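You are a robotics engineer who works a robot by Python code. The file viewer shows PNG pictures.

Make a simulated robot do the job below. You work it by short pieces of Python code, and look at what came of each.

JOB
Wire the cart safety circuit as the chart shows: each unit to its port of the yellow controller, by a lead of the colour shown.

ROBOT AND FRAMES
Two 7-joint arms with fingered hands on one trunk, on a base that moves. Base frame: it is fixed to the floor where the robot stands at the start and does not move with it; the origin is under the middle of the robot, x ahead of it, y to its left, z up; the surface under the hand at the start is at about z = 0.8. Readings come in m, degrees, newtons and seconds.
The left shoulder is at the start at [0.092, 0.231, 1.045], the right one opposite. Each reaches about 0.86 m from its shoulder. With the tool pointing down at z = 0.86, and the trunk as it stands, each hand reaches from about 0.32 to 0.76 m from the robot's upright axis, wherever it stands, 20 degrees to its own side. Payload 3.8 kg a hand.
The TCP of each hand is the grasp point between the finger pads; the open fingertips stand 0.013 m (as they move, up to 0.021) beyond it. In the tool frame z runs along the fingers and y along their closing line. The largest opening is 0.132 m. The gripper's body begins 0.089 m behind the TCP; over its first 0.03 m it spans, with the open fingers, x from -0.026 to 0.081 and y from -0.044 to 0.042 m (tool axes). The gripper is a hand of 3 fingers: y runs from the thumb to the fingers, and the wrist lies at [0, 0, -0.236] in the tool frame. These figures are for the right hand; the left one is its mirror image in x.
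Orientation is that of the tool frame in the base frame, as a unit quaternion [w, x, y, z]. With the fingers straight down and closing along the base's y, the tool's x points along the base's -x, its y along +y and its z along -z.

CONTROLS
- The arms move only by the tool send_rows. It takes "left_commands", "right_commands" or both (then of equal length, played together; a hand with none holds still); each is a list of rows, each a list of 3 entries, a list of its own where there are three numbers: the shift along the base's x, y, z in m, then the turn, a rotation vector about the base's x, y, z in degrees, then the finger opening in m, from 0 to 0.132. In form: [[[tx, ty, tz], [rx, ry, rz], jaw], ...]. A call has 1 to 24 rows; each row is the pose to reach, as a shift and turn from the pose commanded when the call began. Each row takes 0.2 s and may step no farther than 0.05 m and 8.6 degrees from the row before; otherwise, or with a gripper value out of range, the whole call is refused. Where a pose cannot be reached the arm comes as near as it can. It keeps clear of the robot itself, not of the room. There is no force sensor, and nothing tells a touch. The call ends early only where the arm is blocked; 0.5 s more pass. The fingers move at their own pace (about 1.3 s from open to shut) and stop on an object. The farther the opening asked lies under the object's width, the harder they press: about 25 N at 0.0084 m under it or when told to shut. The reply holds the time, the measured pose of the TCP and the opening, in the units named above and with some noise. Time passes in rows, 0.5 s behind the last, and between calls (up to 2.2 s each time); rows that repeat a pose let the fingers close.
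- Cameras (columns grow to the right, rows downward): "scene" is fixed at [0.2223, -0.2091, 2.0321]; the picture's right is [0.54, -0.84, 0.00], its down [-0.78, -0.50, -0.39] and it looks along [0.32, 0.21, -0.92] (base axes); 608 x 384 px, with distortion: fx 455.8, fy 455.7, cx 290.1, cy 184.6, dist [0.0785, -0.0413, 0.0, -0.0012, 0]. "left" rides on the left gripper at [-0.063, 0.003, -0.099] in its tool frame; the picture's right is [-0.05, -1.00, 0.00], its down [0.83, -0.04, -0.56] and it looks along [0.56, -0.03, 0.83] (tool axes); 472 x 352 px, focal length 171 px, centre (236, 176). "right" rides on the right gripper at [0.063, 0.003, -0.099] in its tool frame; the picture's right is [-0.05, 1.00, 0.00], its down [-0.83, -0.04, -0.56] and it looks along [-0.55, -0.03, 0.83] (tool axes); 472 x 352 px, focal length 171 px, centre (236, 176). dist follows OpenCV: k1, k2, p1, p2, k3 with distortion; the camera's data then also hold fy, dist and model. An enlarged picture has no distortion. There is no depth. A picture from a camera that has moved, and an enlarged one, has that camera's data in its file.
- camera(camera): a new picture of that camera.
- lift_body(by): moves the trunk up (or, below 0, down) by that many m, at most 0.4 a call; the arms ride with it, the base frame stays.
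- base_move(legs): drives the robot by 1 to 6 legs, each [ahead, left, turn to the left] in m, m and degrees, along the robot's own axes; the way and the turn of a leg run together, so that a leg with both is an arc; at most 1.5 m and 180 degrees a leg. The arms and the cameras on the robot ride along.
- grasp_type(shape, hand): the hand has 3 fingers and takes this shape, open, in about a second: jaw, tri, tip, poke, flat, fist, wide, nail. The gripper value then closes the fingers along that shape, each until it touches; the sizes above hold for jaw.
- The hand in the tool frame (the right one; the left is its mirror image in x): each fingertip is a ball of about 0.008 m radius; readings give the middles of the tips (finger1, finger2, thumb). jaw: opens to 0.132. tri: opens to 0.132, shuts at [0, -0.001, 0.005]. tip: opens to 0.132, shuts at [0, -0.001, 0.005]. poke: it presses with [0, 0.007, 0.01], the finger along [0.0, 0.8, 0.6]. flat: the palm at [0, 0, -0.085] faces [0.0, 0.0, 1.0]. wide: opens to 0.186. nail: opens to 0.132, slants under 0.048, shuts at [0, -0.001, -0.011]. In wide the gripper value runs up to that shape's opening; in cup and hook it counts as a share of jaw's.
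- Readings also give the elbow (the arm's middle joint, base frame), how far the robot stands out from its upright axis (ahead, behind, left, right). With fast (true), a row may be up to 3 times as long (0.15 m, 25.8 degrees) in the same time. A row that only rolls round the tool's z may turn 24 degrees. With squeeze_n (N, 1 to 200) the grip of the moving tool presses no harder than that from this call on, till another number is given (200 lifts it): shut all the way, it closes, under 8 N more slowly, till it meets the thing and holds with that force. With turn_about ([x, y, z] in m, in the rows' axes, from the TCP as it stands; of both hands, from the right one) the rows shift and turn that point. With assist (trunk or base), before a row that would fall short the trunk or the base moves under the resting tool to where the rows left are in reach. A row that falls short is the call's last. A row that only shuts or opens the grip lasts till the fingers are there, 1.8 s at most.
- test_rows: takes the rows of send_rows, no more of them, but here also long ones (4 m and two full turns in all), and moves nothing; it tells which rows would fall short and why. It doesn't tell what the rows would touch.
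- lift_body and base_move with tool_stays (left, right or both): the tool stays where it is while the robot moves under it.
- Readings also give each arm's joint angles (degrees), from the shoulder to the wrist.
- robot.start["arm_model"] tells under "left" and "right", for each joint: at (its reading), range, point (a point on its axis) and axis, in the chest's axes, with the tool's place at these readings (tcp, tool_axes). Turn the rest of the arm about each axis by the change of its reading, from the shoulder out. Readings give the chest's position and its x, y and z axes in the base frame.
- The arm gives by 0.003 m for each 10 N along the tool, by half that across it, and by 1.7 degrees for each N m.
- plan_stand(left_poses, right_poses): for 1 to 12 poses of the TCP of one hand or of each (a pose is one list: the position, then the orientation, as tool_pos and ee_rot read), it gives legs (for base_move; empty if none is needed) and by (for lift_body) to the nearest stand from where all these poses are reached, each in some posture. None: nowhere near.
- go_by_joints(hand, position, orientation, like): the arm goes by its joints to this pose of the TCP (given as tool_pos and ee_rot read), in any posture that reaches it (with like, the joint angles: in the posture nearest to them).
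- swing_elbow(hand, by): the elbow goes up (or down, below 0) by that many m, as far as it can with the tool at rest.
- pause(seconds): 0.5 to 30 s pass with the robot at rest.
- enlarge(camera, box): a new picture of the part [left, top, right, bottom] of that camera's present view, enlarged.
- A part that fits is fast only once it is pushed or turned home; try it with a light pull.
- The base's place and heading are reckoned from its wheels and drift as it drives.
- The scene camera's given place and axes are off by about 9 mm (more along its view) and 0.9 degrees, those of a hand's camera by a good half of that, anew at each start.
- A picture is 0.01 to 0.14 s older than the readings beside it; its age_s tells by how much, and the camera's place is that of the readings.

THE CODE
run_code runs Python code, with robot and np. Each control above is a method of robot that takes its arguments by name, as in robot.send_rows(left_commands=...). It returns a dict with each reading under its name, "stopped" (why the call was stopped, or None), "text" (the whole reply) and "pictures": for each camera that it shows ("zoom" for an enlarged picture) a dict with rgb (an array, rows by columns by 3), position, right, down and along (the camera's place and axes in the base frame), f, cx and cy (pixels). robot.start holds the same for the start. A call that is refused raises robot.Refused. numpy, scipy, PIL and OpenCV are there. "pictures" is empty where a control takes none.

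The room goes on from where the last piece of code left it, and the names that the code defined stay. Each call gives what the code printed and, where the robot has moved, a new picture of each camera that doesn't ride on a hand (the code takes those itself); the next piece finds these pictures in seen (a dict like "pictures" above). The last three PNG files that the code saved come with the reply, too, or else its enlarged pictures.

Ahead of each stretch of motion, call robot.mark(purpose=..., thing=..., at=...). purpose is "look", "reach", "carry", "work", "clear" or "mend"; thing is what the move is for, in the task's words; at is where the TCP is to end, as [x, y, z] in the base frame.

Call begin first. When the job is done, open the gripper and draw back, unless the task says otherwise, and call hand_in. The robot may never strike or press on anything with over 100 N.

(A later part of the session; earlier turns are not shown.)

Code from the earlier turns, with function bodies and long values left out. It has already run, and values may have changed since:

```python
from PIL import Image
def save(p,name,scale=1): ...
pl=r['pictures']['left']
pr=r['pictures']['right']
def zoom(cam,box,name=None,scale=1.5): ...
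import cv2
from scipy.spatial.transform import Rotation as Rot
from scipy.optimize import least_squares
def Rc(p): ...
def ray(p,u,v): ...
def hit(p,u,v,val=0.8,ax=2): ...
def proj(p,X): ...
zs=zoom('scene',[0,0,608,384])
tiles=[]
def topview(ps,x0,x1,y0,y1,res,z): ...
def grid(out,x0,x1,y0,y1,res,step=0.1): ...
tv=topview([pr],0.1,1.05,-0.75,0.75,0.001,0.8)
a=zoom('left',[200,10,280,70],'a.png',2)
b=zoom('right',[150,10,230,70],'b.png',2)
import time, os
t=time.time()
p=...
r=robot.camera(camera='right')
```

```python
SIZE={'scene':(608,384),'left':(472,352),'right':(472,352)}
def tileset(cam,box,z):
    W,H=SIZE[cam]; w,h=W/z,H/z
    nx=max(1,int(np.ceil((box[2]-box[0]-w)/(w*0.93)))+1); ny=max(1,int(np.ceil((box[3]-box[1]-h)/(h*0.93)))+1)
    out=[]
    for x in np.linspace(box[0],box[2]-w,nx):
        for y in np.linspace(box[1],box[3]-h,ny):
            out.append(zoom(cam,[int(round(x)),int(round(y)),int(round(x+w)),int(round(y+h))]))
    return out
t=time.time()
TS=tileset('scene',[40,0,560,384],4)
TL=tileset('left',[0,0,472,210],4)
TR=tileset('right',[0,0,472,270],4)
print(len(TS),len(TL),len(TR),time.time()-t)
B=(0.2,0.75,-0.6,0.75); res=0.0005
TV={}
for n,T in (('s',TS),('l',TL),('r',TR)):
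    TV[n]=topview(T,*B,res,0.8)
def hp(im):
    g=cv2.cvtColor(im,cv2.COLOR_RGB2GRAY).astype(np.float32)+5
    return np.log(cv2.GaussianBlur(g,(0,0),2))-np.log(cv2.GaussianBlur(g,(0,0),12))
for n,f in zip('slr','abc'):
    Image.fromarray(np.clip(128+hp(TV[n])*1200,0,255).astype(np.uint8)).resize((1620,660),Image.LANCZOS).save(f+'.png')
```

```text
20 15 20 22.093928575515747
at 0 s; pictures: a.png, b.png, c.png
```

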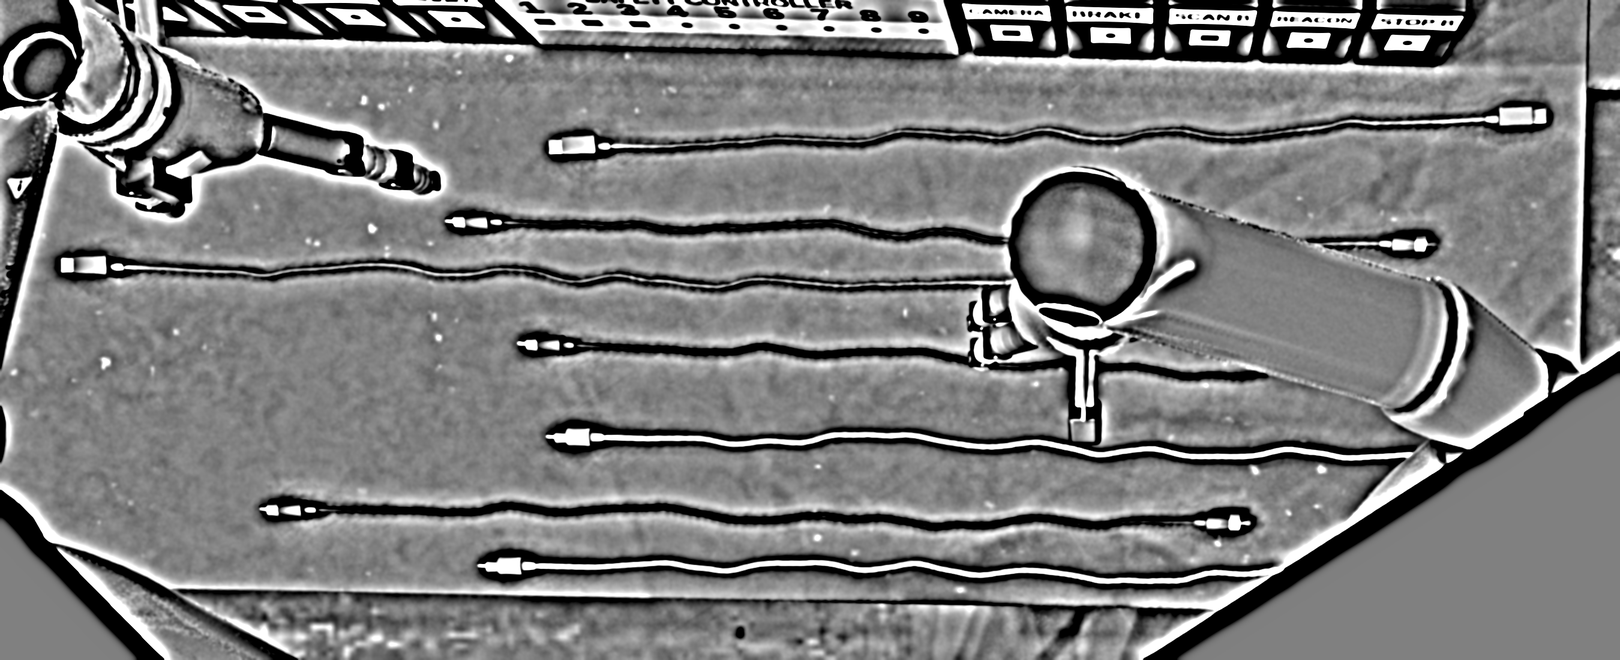

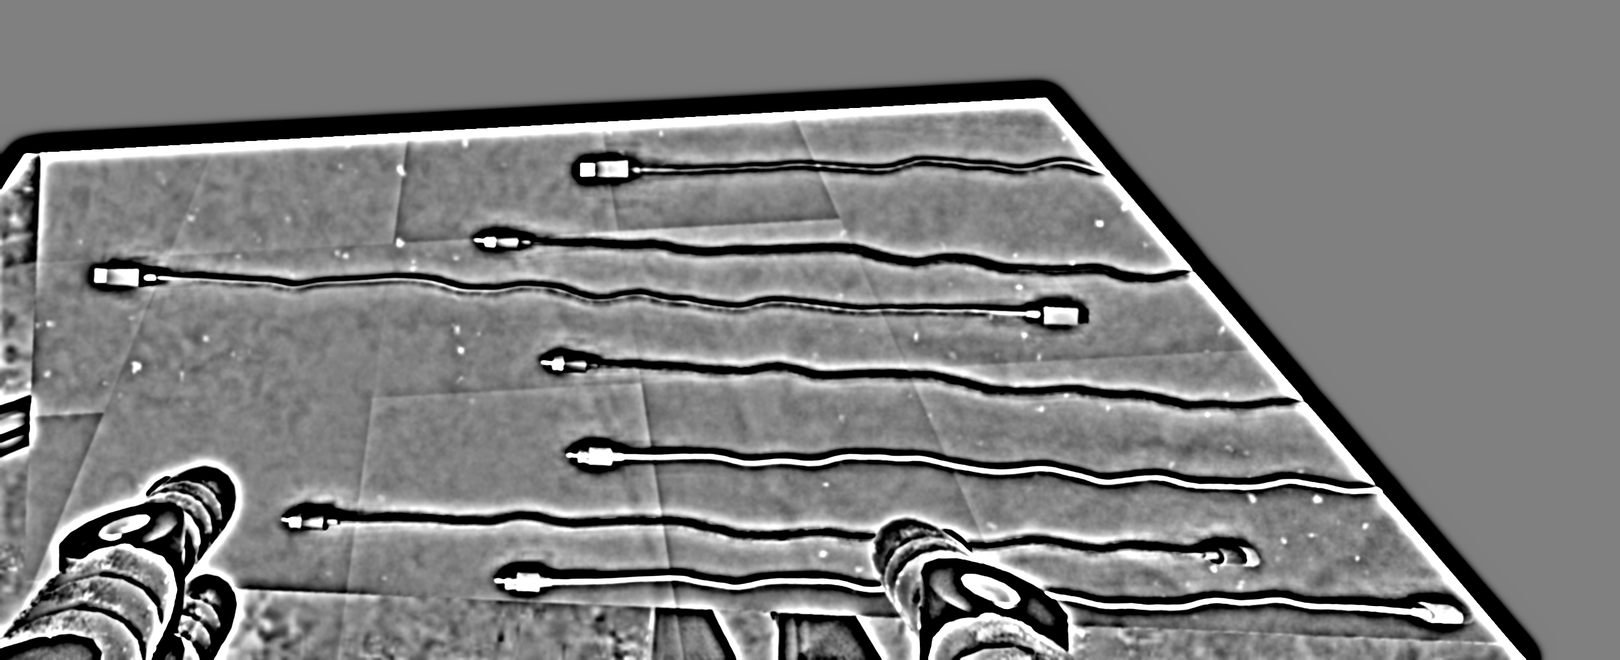

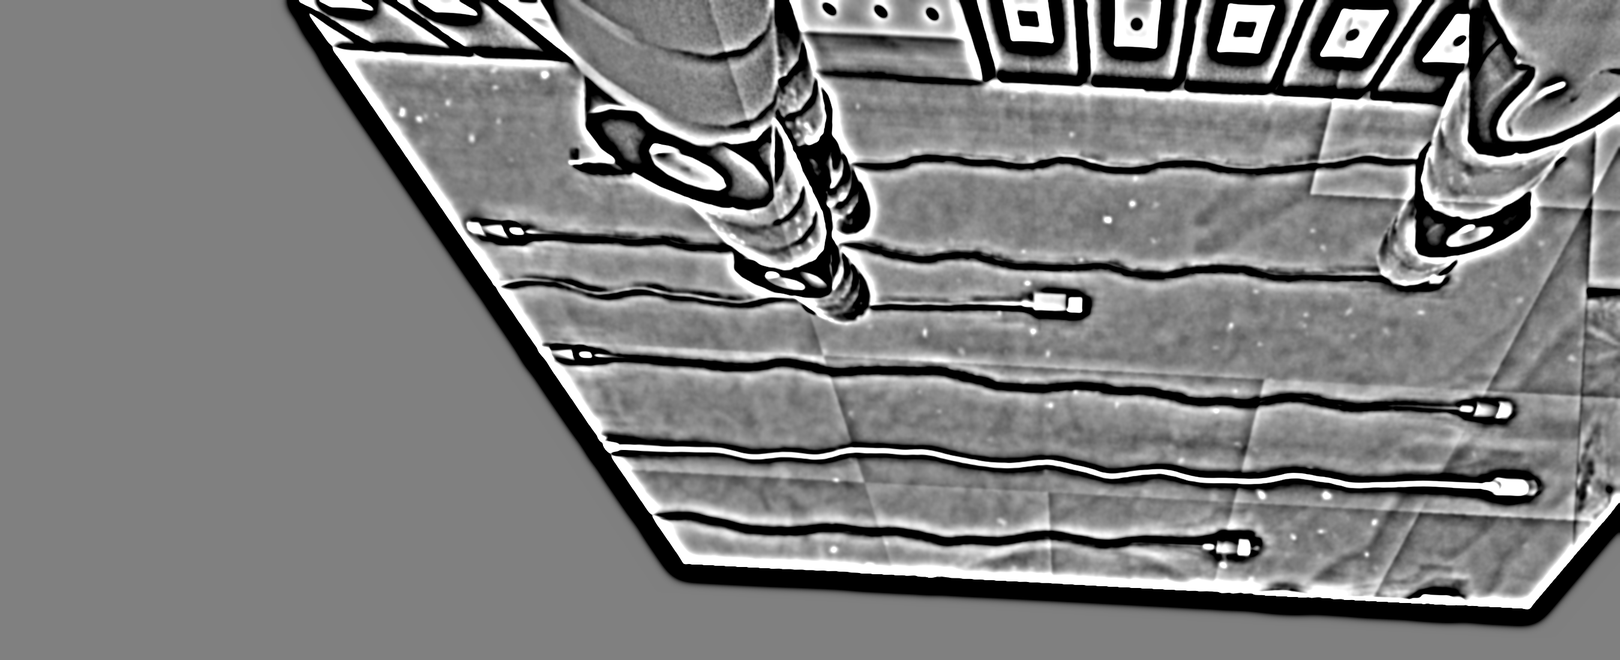

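```python
from scipy import ndimage as ndi
def ortho(R):
    U,_,Vt=np.linalg.svd(R); return U@Vt
CAL={c:np.zeros(6) for c in ('scene','left','right')}   # dt (camera axes), dr
def corr(p,cam,cal=None):
    d=(cal or CAL)[cam]; R=ortho(Rc(p)); R2=Rot.from_rotvec(d[3:]).as_matrix()@R
    q=dict(p); q['position']=np.array(p['position'],float)+R.T@d[:3]; q['right'],q['down'],q['along']=R2; q['raw']=p; q['cam']=cam
    return q
def nrm(p,u,v): return np.array([(u-p['cx'])/p['f'],(v-p['cy'])/p['f']])
def specks(p,z=0.8,res=0.0005,thr=0.045,B=(0.24,0.95,-0.57,0.72)):
    h,w=p['rgb'].shape[:2]
    cs=[]
    for u,v in ((0,0),(w,0),(0,h),(w,h)):
        o,d=ray(p,u,v); d=d.copy(); d[2]=min(d[2],-0.15); cs.append(o+d*(z-o[2])/d[2])
    cs=np.array(cs); x0,x1,y0,y1=max(B[0],cs[:,0].min()),min(B[1],cs[:,0].max()),max(B[2],cs[:,1].min()),min(B[3],cs[:,1].max())
    if x1-x0<0.02 or y1-y0<0.02: return []
    im=topview([p],x0,x1,y0,y1,res,z).astype(np.float32)
    g=im.mean(2); lg=np.log(g+5)
    med=ndi.median_filter(cv2.resize(lg,None,fx=.25,fy=.25,interpolation=cv2.INTER_AREA),11); med=cv2.resize(med,(g.shape[1],g.shape[0]))
    s=cv2.GaussianBlur(lg,(0,0),1.5)-med
    sat=(im.max(2)-im.min(2))/(g+5)
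    bad=(g<3)|(cv2.GaussianBlur(sat,(0,0),1)>0.3)|(s<-0.15)|(s>0.6)
    bad[0]=bad[-1]=True; bad[:,0]=bad[:,-1]=True
    far=ndi.distance_transform_edt(~bad)
    out=[]
    for r,c in zip(*np.nonzero((s==ndi.maximum_filter(s,17))&(s>thr)&(far>14))):
        W=s[r-12:r+13,c-12:c+13]
        if W.shape!=(25,25): continue
        lab,_=ndi.label(W>0.45*s[r,c]); m=lab==lab[12,12]
        if m[0].any() or m[-1].any() or m[:,0].any() or m[:,-1].any() or m.sum()<8: continue
        cy,cx=ndi.center_of_mass((W-0.45*s[r,c])*m)
        X=np.array([x1-(r-12+cy)*res,y1-(c-12+cx)*res,z]); uv=proj(p,X)[0]
        out.append((X,nrm(p,*uv),s[r,c]))
    return out
def allspecks(T,**k):
    o=[]
    for p in T: o+=specks(p,**k)
    res=[]
    for a in sorted(o,key=lambda a:-a[2]):
        if all(np.linalg.norm(a[0]-b[0])>0.004 for b in res): res.append(a)
    return res
SP={n:allspecks(T) for n,T in (('s',TS),('l',TL),('r',TR))}
print({k:len(v) for k,v in SP.items()})
def d2w(a): a=np.array(a,float); return np.stack([0.75-a[:,1]/0.6*0.0005,0.75-a[:,0]/0.6*0.0005],1)
Hs={'l':cv2.findHomography(d2w([(137,366),(400,243),(460,350),(823,553),(1252,499),(1317,499),(916,337)]),d2w([(105,362),(372,228),(438,337),(817,537),(1254,469),(1321,469),(905,312)]))[0],
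 'r':cv2.findHomography(d2w([(1261,495),(1326,495),(833,549),(544,74),(402,112),(924,331),(836,479),(1007,109)]),d2w([(1254,469),(1321,469),(817,537),(509,58),(362,103),(905,312),(817,466),(988,82)]))[0],'s':np.eye(3)}
pts=[]
for n in 'slr':
    for X,uv,s in SP[n]:
        w=cv2.perspectiveTransform(X[None,None,:2],Hs[n])[0,0]
        for q in pts:
            if np.linalg.norm(q['w']-w)<0.004 and n not in q: q[n]=uv; break
        else: pts.append({'w':w,n:uv})
good=[q for q in pts if len(q)>2]
print(len(good)); 
for q in good: print(q['w'],[k for k in q if k!='w'])
```

```text
{'s': 77, 'l': 66, 'r': 61}
62
[0.5597 0.4403] ['s', 'l']
[0.7017 0.3257] ['s', 'r']
[ 0.359  -0.3508] ['s', 'l', 'r']
[0.3021 0.0689] ['s', 'l', 'r']
[0.4482 0.6623] ['s', 'l']
[0.6666 0.4469] ['s', 'r']
[0.4689 0.3847] ['s', 'l']
[0.6614 0.4322] ['s', 'r']
[ 0.3227 -0.3237] ['s', 'l', 'r']
[ 0.43   -0.1132] ['s', 'l', 'r']
[ 0.4899 -0.0041] ['s', 'l', 'r']
[ 0.3283 -0.3471] ['s', 'l', 'r']
[0.5471 0.486 ] ['s', 'l']
[0.3615 0.0684] ['s', 'l', 'r']
[0.6756 0.4082] ['s', 'r']
[0.4866 0.3881] ['s', 'l']
[0.6459 0.3868] ['s', 'l', 'r']
[0.2893 0.0379] ['s', 'l']
[0.6898 0.3676] ['s', 'r']
[0.4736 0.6036] ['s', 'l']
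[0.5494 0.4934] ['s', 'l']
[0.5473 0.3915] ['s', 'l']
[0.5436 0.4279] ['s', 'l']
[0.6581 0.2195] ['s', 'l']
[0.4425 0.6229] ['s', 'l']
[ 0.6617 -0.1247] ['s', 'l']
[0.7044 0.3692] ['s', 'r']
[ 0.3296 -0.0743] ['s', 'l', 'r']
[0.5446 0.578 ] ['s', 'l']
[ 0.4817 -0.5568] ['s', 'r']
[0.4447 0.3836] ['s', 'l']
[0.5778 0.5367] ['s', 'l']
[0.6814 0.0583] ['s', 'r']
[0.5238 0.0615] ['s', 'l']
[0.6579 0.2642] ['s', 'l']
[0.4898 0.6677] ['s', 'l']
[0.4191 0.0574] ['s', 'l', 'r']
[0.5766 0.0615] ['s', 'l']
[0.6613 0.3644] ['s', 'r']
[ 0.6034 -0.1983] ['s', 'r']
[0.4609 0.5796] ['s', 'l']
[ 0.4013 -0.2735] ['s', 'l', 'r']
[ 0.6927 -0.0735] ['s', 'r']
[0.4832 0.3698] ['s', 'l']
[0.4718 0.0814] ['s', 'l', 'r']
[0.3413 0.4486] ['s', 'l']
[ 0.53   -0.5115] ['s', 'r']
[ 0.2824 -0.2165] ['s', 'l']
[0.2722 0.443 ] ['s', 'l']
[ 0.4747 -0.036 ] ['s', 'l', 'r']
[0.3462 0.6555] ['s', 'l']
[ 0.2894 -0.0861] ['s', 'r']
[ 0.5913 -0.1577] ['l', 'r']
[ 0.5352 -0.0906] ['l', 'r']
[ 0.4942 -0.0965] ['l', 'r']
[ 0.3102 -0.3864] ['l', 'r']
[ 0.5035 -0.265 ] ['l', 'r']
[ 0.3379 -0.3921] ['l', 'r']
[ 0.4755 -0.1096] ['l', 'r']
[ 0.433  -0.1697] ['l', 'r']
[ 0.5626 -0.0866] ['l', 'r']
[ 0.5742 -0.1971] ['l', 'r']
at 0 s; pictures: none, as the robot has not moved
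```

```python
def box_at(cam,u,v,z=6):
    W,H=SIZE[cam]; w,h=int(np.ceil(W/z)),int(np.ceil(H/z))
    l=int(round(np.clip(u-w/2,0,W-w))); t=int(round(np.clip(v-h/2,0,H-h))); return [l,t,l+w,t+h]
KS=np.array([[455.8,0,290.1],[0,455.7,184.6],[0,0,1]]); DS=np.array([0.0785,-0.0413,0,-0.0012,0])
def scene_px(n):
    return cv2.projectPoints(np.array([[n[0],n[1],1.0]]),np.zeros(3),np.zeros(3),KS,DS)[0][0,0]
def darkblob(p,u,v,rad=25):
    g=np.asarray(p['rgb']).astype(np.float32).mean(2); h,w=g.shape
    u0,v0=max(0,int(u-rad)),max(0,int(v-rad)); W=g[v0:int(v+rad)+1,u0:int(u+rad)+1]
    if W.size<50: return None
    Ws=cv2.GaussianBlur(W,(0,0),0.7); hi=np.percentile(Ws,85); lo=Ws.min(); th=(hi+lo)/2
    lab,n=ndi.label(Ws<th); best=None
    for i in range(1,n+1):
        m=lab==i
        if m[0].any() or m[-1].any() or m[:,0].any() or m[:,-1].any() or m.sum()<6: continue
        m=ndi.binary_fill_holes(m); md=ndi.binary_dilation(m,iterations=2)
        wt=np.clip((hi-Ws)/(hi-th)-0.5,0,1)*md; wt[ndi.binary_erosion(m,iterations=1)]=1
        cy,cx=ndi.center_of_mass(wt); d=np.hypot(cx+u0-u,cy+v0-v)
        if best is None or d<best[0]: best=(d,cx+u0,cy+v0,m.sum())
    return best
# rough places from the first top view (z=0.8 plane): column,row
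rough={'1':(454,318),'2':(493,320),'3':(533,321),'4':(572,321),'5':(612,322),'6':(651,323),'7':(691,324),'8':(730,325),'9':(770,326),
'RESET':(379,316),'HORN':(296,314),'SCANA':(213,312),'CAMERA':(842,327),'BRAKE':(925,329),'SCANB':(1008,331),'BEACON':(1090,333),'STOPB':(1173,335)}
sockS={}; crops=[]
for k,(c,r) in rough.items():
    X=np.array([1.05-r*0.001,0.75-c*0.001,0.8]); n=nrm(zs,*proj(zs,X)[0]); p=zoom('scene',box_at('scene',*scene_px(n)))
    u,v=proj(p,X)[0]; b=darkblob(p,u,v,26); print(k,b and np.round(b,1))
    sockS[k]=nrm(p,b[1],b[2])
    im=np.asarray(p['rgb']).astype(np.uint8).copy(); cr=cv2.resize(im[int(b[2])-30:int(b[2])+30,int(b[1])-30:int(b[1])+30],None,fx=3,fy=3,interpolation=cv2.INTER_CUBIC)
    cv2.drawMarker(cr,(int((30+b[1]%1+.5)*3),int((30+b[2]%1+.5)*3)),(255,0,0),cv2.MARKER_CROSS,8); crops.append(cr)
roughR={'7':(829,9),'8':(881,12),'9':(933,14),'CAMERA':(1029,19),'BRAKE':(1137,24),'SCANB':(1246,29),'BEACON':(1353,35),'STOPB':(1459,41)}
sockR={}
for k,a in roughR.items():
    X=np.r_[d2w([a])[0],0.8]; p=zoom('right',box_at('right',*proj(pr,X)[0])); u,v=proj(p,X)[0]; b=darkblob(p,u,v,26); print(k,b and np.round(b,1))
    if not b: continue
    sockR[k]=nrm(p,b[1],b[2])
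    im=np.asarray(p['rgb']).astype(np.uint8).copy(); cr=cv2.resize(im[int(b[2])-30:int(b[2])+30,int(b[1])-30:int(b[1])+30],None,fx=3,fy=3,interpolation=cv2.INTER_CUBIC)
    cv2.drawMarker(cr,(int((30+b[1]%1+.5)*3),int((30+b[2]%1+.5)*3)),(255,0,0),cv2.MARKER_CROSS,8); crops.append(cr)
def sheet(crops,n,name):
    crops=list(crops)
    while len(crops)%n: crops.append(np.zeros_like(crops[0]))
    Image.fromarray(np.vstack([np.hstack(crops[i:i+n]) for i in range(0,len(crops),n)])).save(name)
sheet(crops,7,'a.png')
```

```text
1 [  0.3 305.5 194.2 186. ]
2 [  1.9 302.2 190.5 188. ]
3 [  2.  305.6 187.1 187. ]
4 [  1.1 303.7 190.1  56. ]
5 [  0.4 302.2 193.3  56. ]
6 [  0.8 301.7 191.3  63. ]
7 [  0.7 302.2 189.3  58. ]
8 [  0.7 303.1 194.4  61. ]
9 [  1.1 304.8 193.7  62. ]
RESET [  1.7 304.  189.9  51. ]
HORN [  0.6 302.  189.6  52. ]
SCANA [  0.8 301.8 190.6 167. ]
CAMERA [  1.8 307.5 193.9 220. ]
BRAKE [  1.5 307.1 194.4  67. ]
SCANB [  1.3 305.2 191.8 241. ]
BEACON [  1.8 308.2 192.4  73. ]
STOPB [  1.4 304.8 190.1  74. ]
7 [  0.7 233.3 178.9 137. ]
8 [  1.3 237.7 179.1 132. ]
9 [  1.6 236.1 179.4 128. ]
CAMERA [  1.9 238.7 173.9 465. ]
BRAKE [  1.3 239.1 174.4 134. ]
SCANB [  2.5 239.7 174.9 475. ]
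BEACON [  1.5 235.  175.4 130. ]
STOPB [  1.9 236.4 175.9 126. ]
at 0 s; pictures: a.png
```

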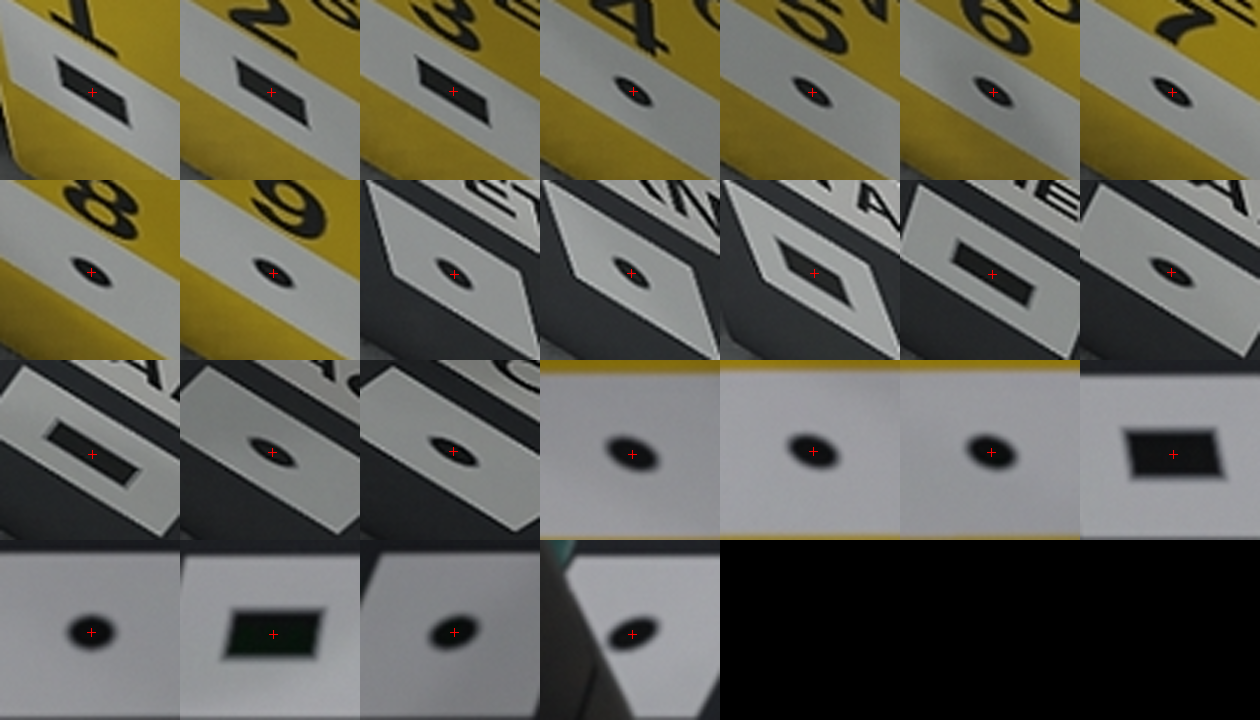

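```python
def zoom(cam,box,name=None,scale=2):
    r=robot.enlarge(camera=cam,box=[int(b) for b in box]); p=dict(r['pictures']['zoom']); p['cx']-=0.5; p['cy']-=0.5; p['rgb']=np.asarray(p['rgb']).astype(np.uint8)
    if name: save(p,name,scale)
    return p
def shot(cam):
    p=dict(robot.camera(camera=cam)['pictures'][cam]); p['cx']-=0.5; p['cy']-=0.5; p['rgb']=np.asarray(p['rgb']).astype(np.uint8); return p
SHOTS=[]  # cam,R,t,obs{name:(n,sigma)}
def newshot(cam,p):
    s={'cam':cam,'R':ortho(Rc(p)),'t':np.array(p['position'],float),'obs':{},'stand':STAND[0]}; SHOTS.append(s); return s
STAND=[0]
sS,sL,sR=newshot('scene',zs),newshot('left',pl),newshot('right',pr)
SPK={}
for i,q in enumerate([q for q in pts if 's' in q or len(q)>2]):
    k='k%d'%i; SPK[k]=q['w'].copy()
    for n,s,T,sg in (('s',sS,TS,0.0004),('l',sL,TL,0.0008),('r',sR,TR,0.001)):
        if n in q: s['obs'][k]=(q[n]+0.5/T[0]['f'],sg)
for k,n in sockS.items(): sS['obs'][k]=(n+0.5/2735,0.00012)
for k,n in sockR.items(): sR['obs'][k]=(n+0.5/1020,0.0003)
SOCK={k:0.75-c*0.001 for k,(c,r) in rough.items()}
MODEL={'zt':0.8,'x0':0.69,'th':-0.035,'zs':0.84}
from scipy.sparse import lil_matrix
def BA(verbose=True):
    cams=['scene','left','right']
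    cnt={}
    for s in SHOTS:
        for k in s['obs']: cnt[k]=cnt.get(k,0)+1
    ks=[k for k in SPK if cnt.get(k,0)>=2]; so=[k for k in SOCK if cnt.get(k,0)>=1]
    ns=len(SHOTS); stands=sorted({s['stand'] for s in SHOTS}-{0})
    x0=np.r_[np.concatenate([CAL[c] for c in cams]),[MODEL[k] for k in ('zt','x0','th','zs')],np.concatenate([SPK[k] for k in ks]),[SOCK[k] for k in so],np.concatenate([s.get('d',np.zeros(6)) for s in SHOTS]),np.concatenate([STD.get(t,np.zeros(3)) for t in stands]+[np.zeros(0)])]
    i1=22; i2=i1+2*len(ks); i3=i2+len(so); i4=i3+6*ns
    idx={k:i for i,k in enumerate(ks+so)}
    O=[]
    for s in SHOTS:
        kk=[k for k in s['obs'] if k in idx]
        O.append((kk,np.array([idx[k] for k in kk],int),np.array([s['obs'][k][0] for k in kk]).reshape(-1,2),np.array([s['obs'][k][1] for k in kk])))
    def f(x,split=False):
        zt,xx,th,zs_=x[18:22]; sy=x[i2:i3]
        P=np.vstack([np.c_[x[i1:i2].reshape(-1,2),np.full(len(ks),zt)],np.c_[xx-np.tan(th)*sy,sy,np.full(len(so),zs_)]])
        out=[]
        for j,s in enumerate(SHOTS):
            c=cams.index(s['cam']); d=x[6*c:6*c+6]+x[i3+6*j:i3+6*j+6]
            R=Rot.from_rotvec(d[3:]).as_matrix()@s['R']; t=s['t']+s['R'].T@d[:3]
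            if s['stand']!=0:
                e=x[i4+3*stands.index(s['stand']):][:3]; Rz=Rot.from_rotvec([0,0,e[2]]).as_matrix(); t=Rz@t+[e[0],e[1],0]; R=R@Rz.T
            kk,ii,n,sg=O[j]; C=(P[ii]-t)@R.T
            e=(C[:,:2]/C[:,2:]-n)/sg[:,None]
            out.append(e)
        if split: return out
        out=[(e*np.sqrt(4*np.log1p((e**2).sum(1)/4)/np.maximum((e**2).sum(1),1e-12))[:,None]).ravel() for e in out]
        out.append(x[:18]/np.r_[[0.005,0.005,0.009],[0.009]*3,([0.003]*3+[0.0055]*3)*2])
        out.append(x[i3:i4]/np.concatenate([[1e-5]*6 if s['cam']=='scene' else [0.0002]*3+[0.0006]*3 for s in SHOTS]))
        out.append(x[i4:]/0.02)
        return np.concatenate(out)
    r=least_squares(f,x0,x_scale=1e-3,max_nfev=30); x=r.x
    cov=np.linalg.inv(r.jac.T@r.jac); sd=np.sqrt(np.diag(cov))
    for i,c in enumerate(cams): CAL[c]=x[6*i:6*i+6].copy()
    for i,k in enumerate(('zt','x0','th','zs')): MODEL[k]=x[18+i]
    for i,k in enumerate(ks): SPK[k]=x[i1+2*i:i1+2*i+2].copy()
    for i,k in enumerate(so): SOCK[k]=x[i2+i]
    for j,s in enumerate(SHOTS): s['d']=x[i3+6*j:i3+6*j+6].copy()
    for j,t in enumerate(stands): STD[t]=x[i4+3*j:i4+3*j+3].copy()
    # single-view specks: put on the table with the new calibration
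    for s in SHOTS:
        for k,(n,_) in s['obs'].items():
            if k in SPK and k not in idx and s['stand']==0:
                d=CAL[s['cam']]; R=Rot.from_rotvec(d[3:]).as_matrix()@s['R']; t=s['t']+s['R'].T@d[:3]; v=R.T@np.r_[n,1]; SPK[k]=(t+v*(MODEL['zt']-t[2])/v[2])[:2]
    if verbose:
        for i,c in enumerate(cams): print(c,'mm',np.round(CAL[c][:3]*1e3,2),'deg',np.round(np.degrees(CAL[c][3:]),2),'sd',np.round(sd[6*i:6*i+3]*1e3,2),np.round(np.degrees(sd[6*i+3:6*i+6]),2))
        print({k:round(v,4) for k,v in MODEL.items()},'sd',sd[18:22],STD)
        for j,e in enumerate(f(x,True)):
            if len(e): print(j,SHOTS[j]['cam'],len(e),'med %.2f max %.1f'%(np.median(np.hypot(*e.T)),np.hypot(*e.T).max()),np.round(SHOTS[j]['d'][:3]*1e3,2),np.round(np.degrees(SHOTS[j]['d'][3:]),2))
STD={}
BA()
def sock(k): return np.array([MODEL['x0']-np.tan(MODEL['th'])*SOCK[k],SOCK[k],MODEL['zs']])
for k in SOCK: print(k,sock(k))
```

```text
scene mm [-5.91 -1.22  1.98] deg [ 1.04 -0.43 -0.98] sd [2.75 2.87 5.75] [0.11 0.11 0.18]
left mm [-6.62 -5.46 -2.63] deg [ 0.28 -0.32  0.29] sd [2.59 2.29 2.15] [0.07 0.11 0.16]
right mm [ 0.49  0.63 -0.58] deg [-0.38 -0.09  0.43] sd [2.44 2.22 2.11] [0.08 0.11 0.16]
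{'zt': np.float64(0.7901), 'x0': np.float64(0.6877), 'th': np.float64(-0.0391), 'zs': np.float64(0.843)} sd [0.0035 0.0026 0.0033 0.0033] {}
0 scene 69 med 0.26 max 1.3 [-0. -0.  0.] [ 0. -0. -0.]
1 left 49 med 0.14 max 1.3 [-0.03 -0.02 -0.01] [ 0. -0.  0.]
2 right 44 med 0.19 max 0.7 [ 0.  0. -0.] [-0.   -0.    0.01]
1 [0.6978 0.2577 0.843 ]
2 [0.6964 0.2201 0.843 ]
3 [0.6949 0.1825 0.843 ]
4 [0.6934 0.1449 0.843 ]
5 [0.6919 0.1074 0.843 ]
6 [0.6905 0.0698 0.843 ]
7 [0.689  0.0322 0.843 ]
8 [ 0.6875 -0.0054  0.843 ]
9 [ 0.6861 -0.0429  0.843 ]
RESET [0.7006 0.3278 0.843 ]
HORN [0.7037 0.407  0.843 ]
SCANA [0.7068 0.4863 0.843 ]
CAMERA [ 0.6833 -0.1128  0.843 ]
BRAKE [ 0.6802 -0.192   0.843 ]
SCANB [ 0.6771 -0.2711  0.843 ]
BEACON [ 0.674  -0.3501  0.843 ]
STOPB [ 0.6709 -0.4291  0.843 ]
at 0 s; pictures: none, as the robot has not moved
```

```python
def cur(cam):
    return corr(shot(cam),cam)
def look(cam,X,z=6,base=None):
    """enlarged, corrected picture about the 3D point X"""
    if cam=='scene':
        q=corr(zs,'scene'); uv=scene_px(nrm(q,*proj(q,X)[0]))
    else:
        q=base or cur(cam); uv=proj(q,X)[0]
    return corr(zoom(cam,box_at(cam,*uv,z)),cam)
def tvpatch(ps,c,hx,hy,res,z,g=0.01):
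    im=topview(ps,c[0]-hx,c[0]+hx,c[1]-hy,c[1]+hy,res,z)
    if g:
      for x in np.arange(np.ceil((c[0]-hx)/g)*g,c[0]+hx,g):
        r=int(round((c[0]+hx-x)/res)); cv2.putText(im,'%d'%round(x*1000),(0,r+3),0,0.33,(255,255,0),1)
        for y in np.arange(np.ceil((c[1]-hy)/g)*g,c[1]+hy,g):
            cc=int(round((c[1]+hy-y)/res)); cv2.drawMarker(im,(cc,r),(255,255,255),cv2.MARKER_CROSS,3,1)
      for y in np.arange(np.ceil((c[1]-hy)/g)*g,c[1]+hy,g):
        cc=int(round((c[1]+hy-y)/res)); cv2.putText(im,'%d'%round(y*1000),(cc-12,10),0,0.33,(255,255,0),1)
    return im
tv=topview([corr(p,'right') for p in TR]+[corr(zs,'scene')]+[corr(p,'scene') for p in TS],0.15,1.0,-0.65,0.8,0.001,0.797)
Image.fromarray(grid(tv,0.15,1.0,-0.65,0.8,0.001)).save('a.png')
bl=cur('left'); br=cur('right')
ims=[]
for cam,c in (('left',(0.612,0.245)),('left',(0.55,0.335)),('right',(0.497,-0.135)),('right',(0.295,-0.275))):
    p=look(cam,np.r_[c,0.797],5,bl if cam=='left' else br); ims.append(tvpatch([p],c,0.02,0.035,0.0001,0.797 if c[0] in (0.55,0.295) else 0.80))
sheet(ims,2,'b.png')
```

```text
at 0 s; pictures: a.png, b.png
```

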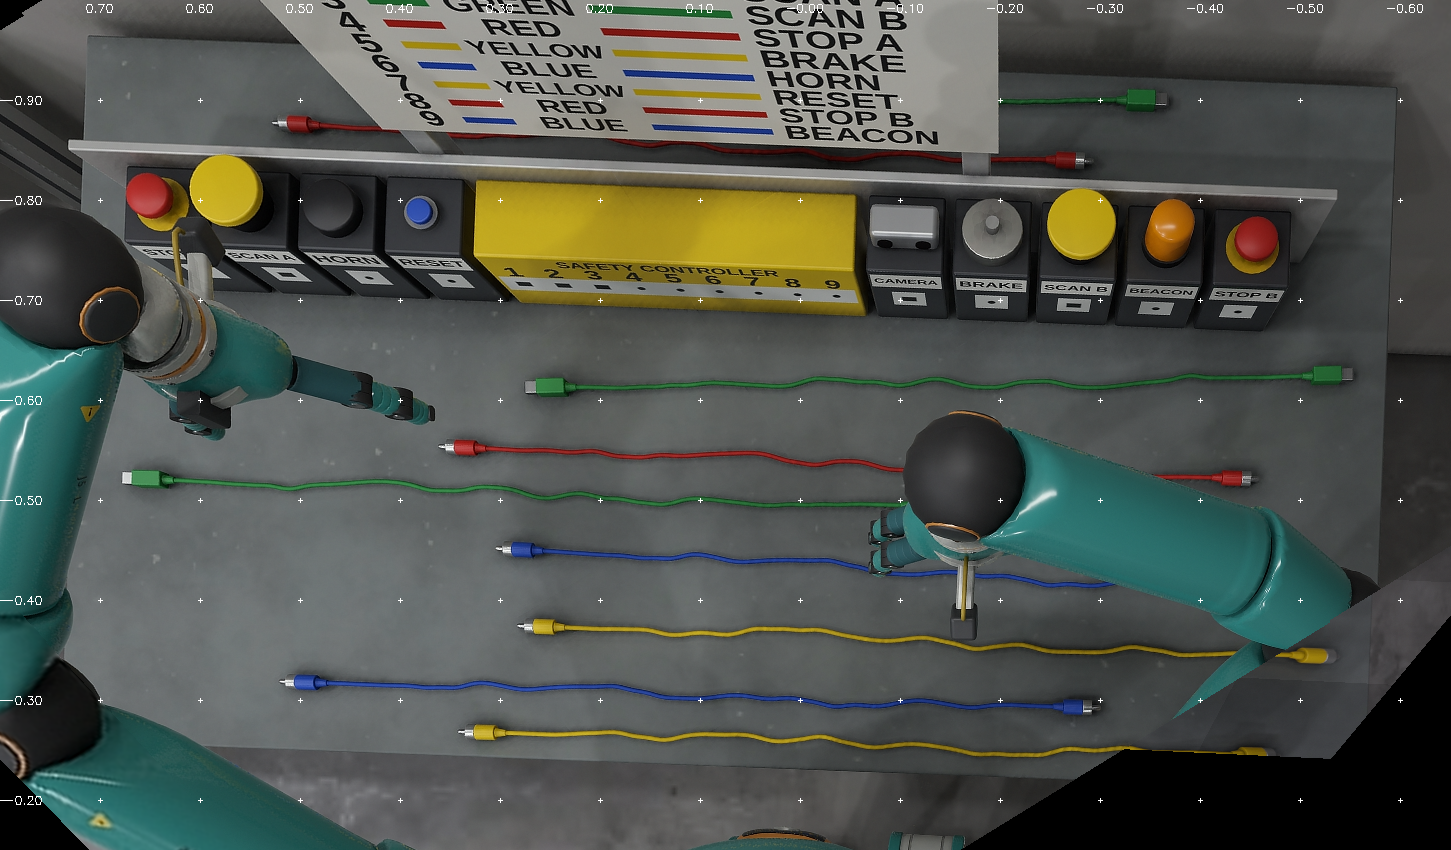

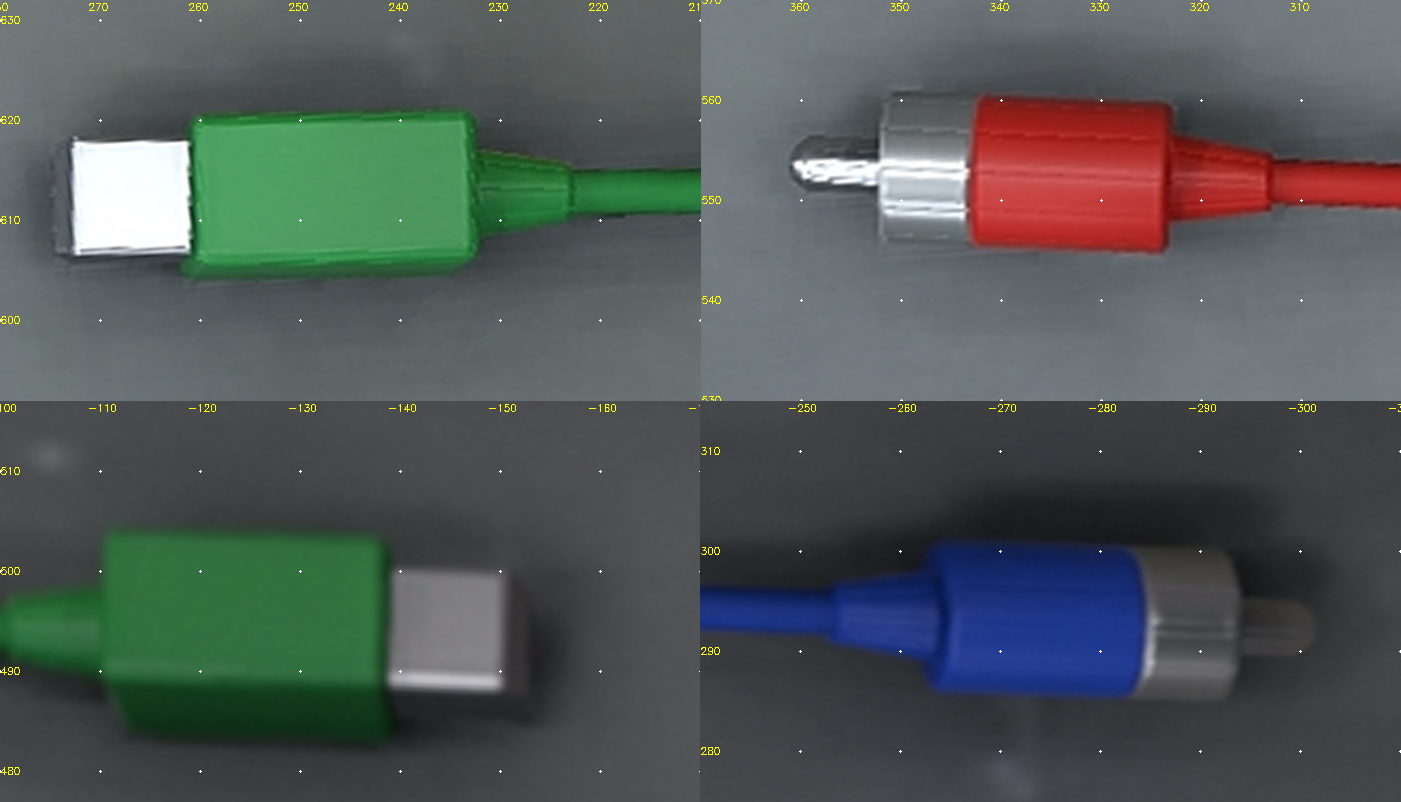

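```python
a=zoom('left',[170,130,406,306],'a.png',2)
ims=[zoom('left',[40,125,180,230])['rgb'],zoom('left',[290,150,410,240])['rgb'],zoom('right',[85,140,205,230])['rgb'],zoom('right',[305,120,425,210])['rgb']]
sheet(ims,2,'b.png')
ims=[look('scene',np.array(c))['rgb'][92:292,184:424] for c in ((0.90,-0.35,0.797),(0.626,-0.535,0.797),(0.613,0.255,0.797),(0.522,0.655,0.797))]
sheet([cv2.resize(i,None,fx=3,fy=3,interpolation=cv2.INTER_CUBIC) for i in ims],2,'c.png')
def Rtool(hand,yaw,tilt=0.0,roll=0.0):
    """plug points along base heading 'yaw' (deg); fingers lean towards the plug's tip by tilt; camera behind"""
    R0=np.array([[-1,0,0],[0,1,0],[0,0,-1.]]).T if hand=='right' else np.array([[1,0,0],[0,-1,0],[0,0,-1.]]).T
    return Rot.from_euler('z',yaw,degrees=True).as_matrix()@Rot.from_euler('x',roll,degrees=True).as_matrix()@Rot.from_euler('y',-tilt,degrees=True).as_matrix()@R0
def quat(R): q=Rot.from_matrix(R).as_quat(); return [float(q[3]),float(q[0]),float(q[1]),float(q[2])]
def Rq(q): return Rot.from_quat([q[1],q[2],q[3],q[0]]).as_matrix()
def pose(hand,p,yaw,tilt=0,roll=0): return [float(x) for x in p]+quat(Rtool(hand,yaw,tilt,roll))
print(Rtool('right',0,10))
def ps(l,r):
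    try:
        k={}
        if l: k['left_poses']=l
        if r: k['right_poses']=r
        print(robot.plan_stand(**k)['text'])
    except Exception as e: print('ERR',e)
ps([pose('left',(0.613,0.24,0.803),90,6),pose('left',(0.677,0.258,0.85),-2,6)],[pose('right',(0.626,-0.52,0.803),-90,6),pose('right',(0.662,-0.113,0.85),-2,6)])
ps(None,[pose('right',(0.90,-0.335,0.803),-90,6)])
ps(None,[pose('right',(0.84,-0.26,0.803),-90,6)])
ps([pose('left',(0.875,0.49,0.803),90,6)],None)
ps([pose('left',(0.875,0.49,0.803),90,6)],[pose('right',(0.84,-0.26,0.803),-90,6)])
ps([pose('left',(0.69,0.565,0.85),-2,6)],[pose('right',(0.672,0.145,0.85),-2,6)])
```

```text
[[-0.9848  0.      0.1736]
 [ 0.      1.      0.    ]
 [-0.1736  0.     -0.9848]]
legs: [[0.075, -0.075, 0.0]]
by: 0.0
legs: [[0.15, -0.075, 0.0], [0.0, 0.0, 30.0]]
by: 0.1
legs: [[0.15, -0.075, 0.0], [0.0, 0.0, 30.0]]
by: 0.1
legs: [[0.225, 0.225, 0.0], [0.0, 0.0, -15.0]]
by: 0.1
legs: None
by: None
legs: [[0.15, 0.15, 0.0]]
by: 0.1
at 0 s; pictures: scene, a.png, b.png, c.png
```

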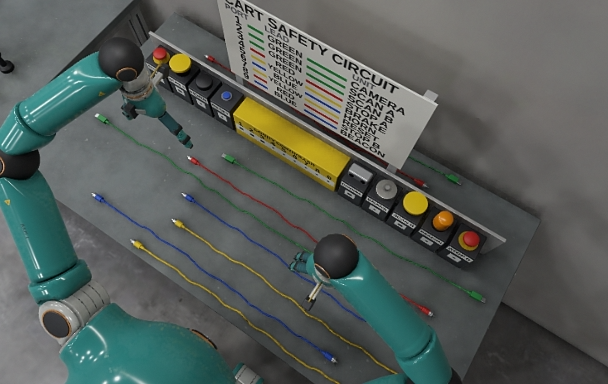

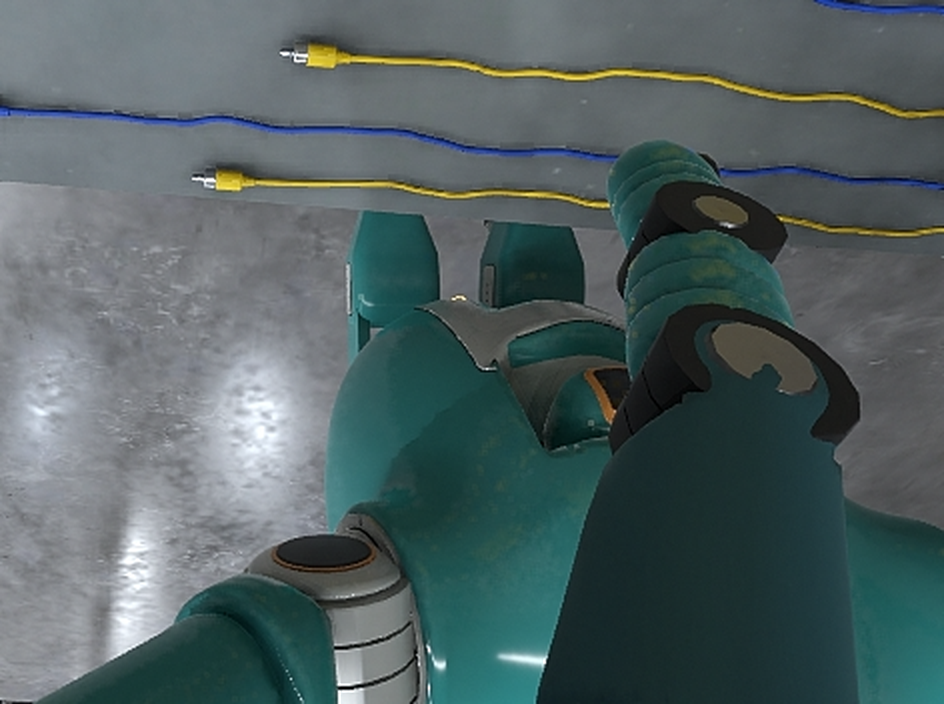

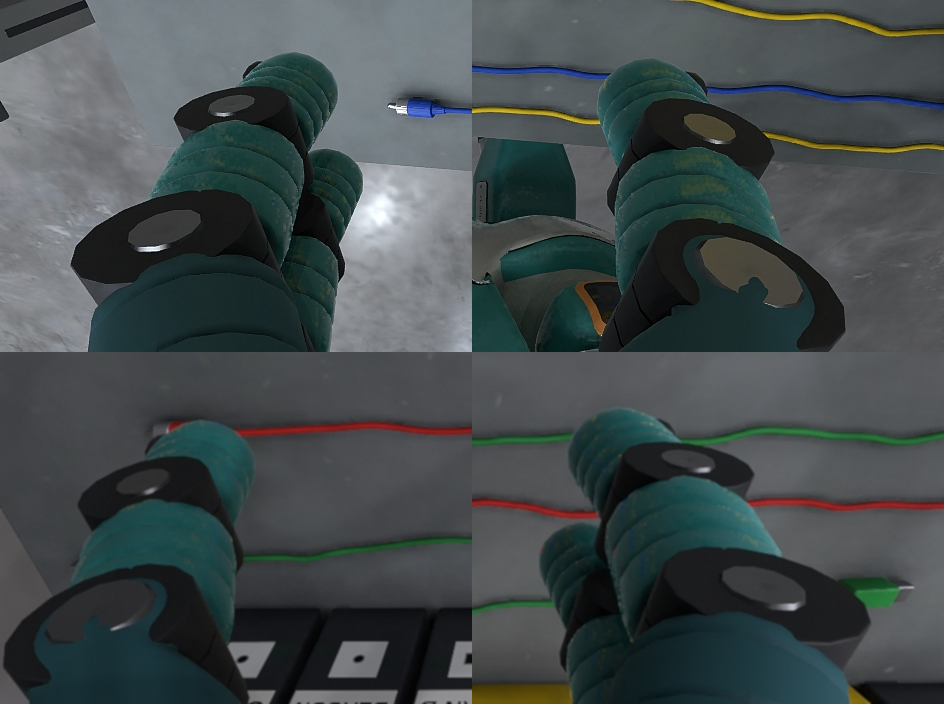

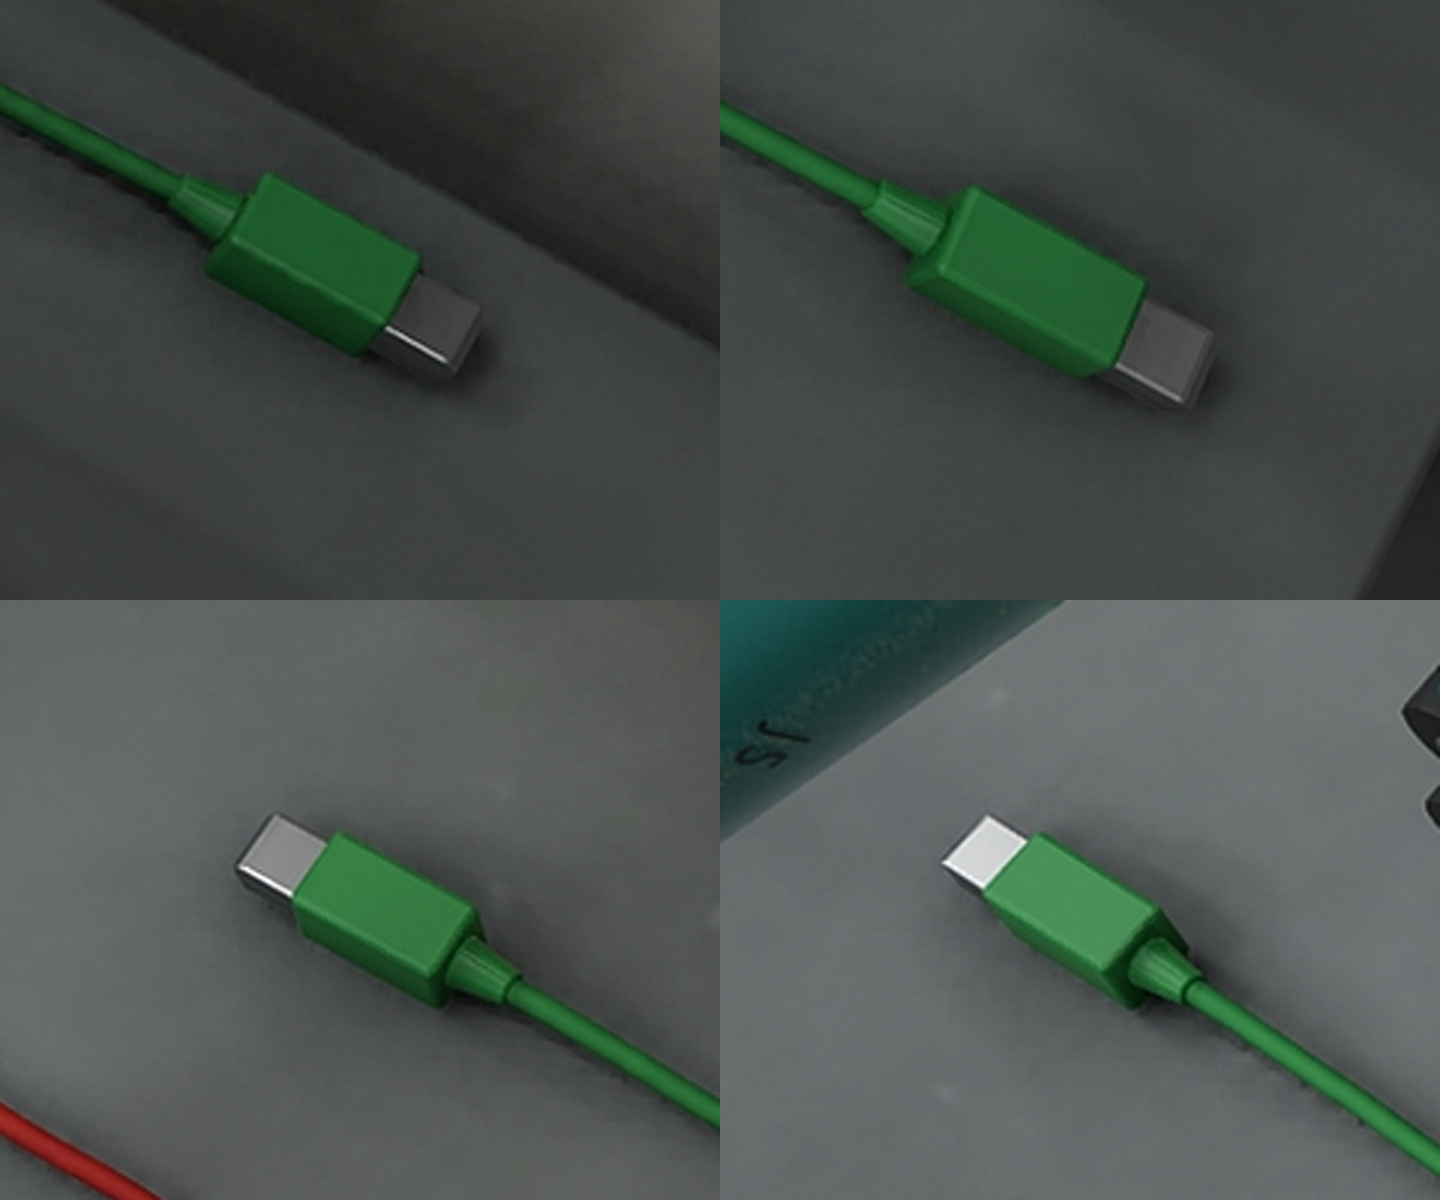

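```python
pa=corr(zoom('right',[130,215,290,334],'a.png',2),'right')
pb=corr(zoom('scene',[360,80,560,270],'b.png',2),'scene')
pc=corr(zoom('scene',[130,0,290,110],'c.png',2),'scene')
```

```text
at 0 s; pictures: a.png, b.png, c.png
```

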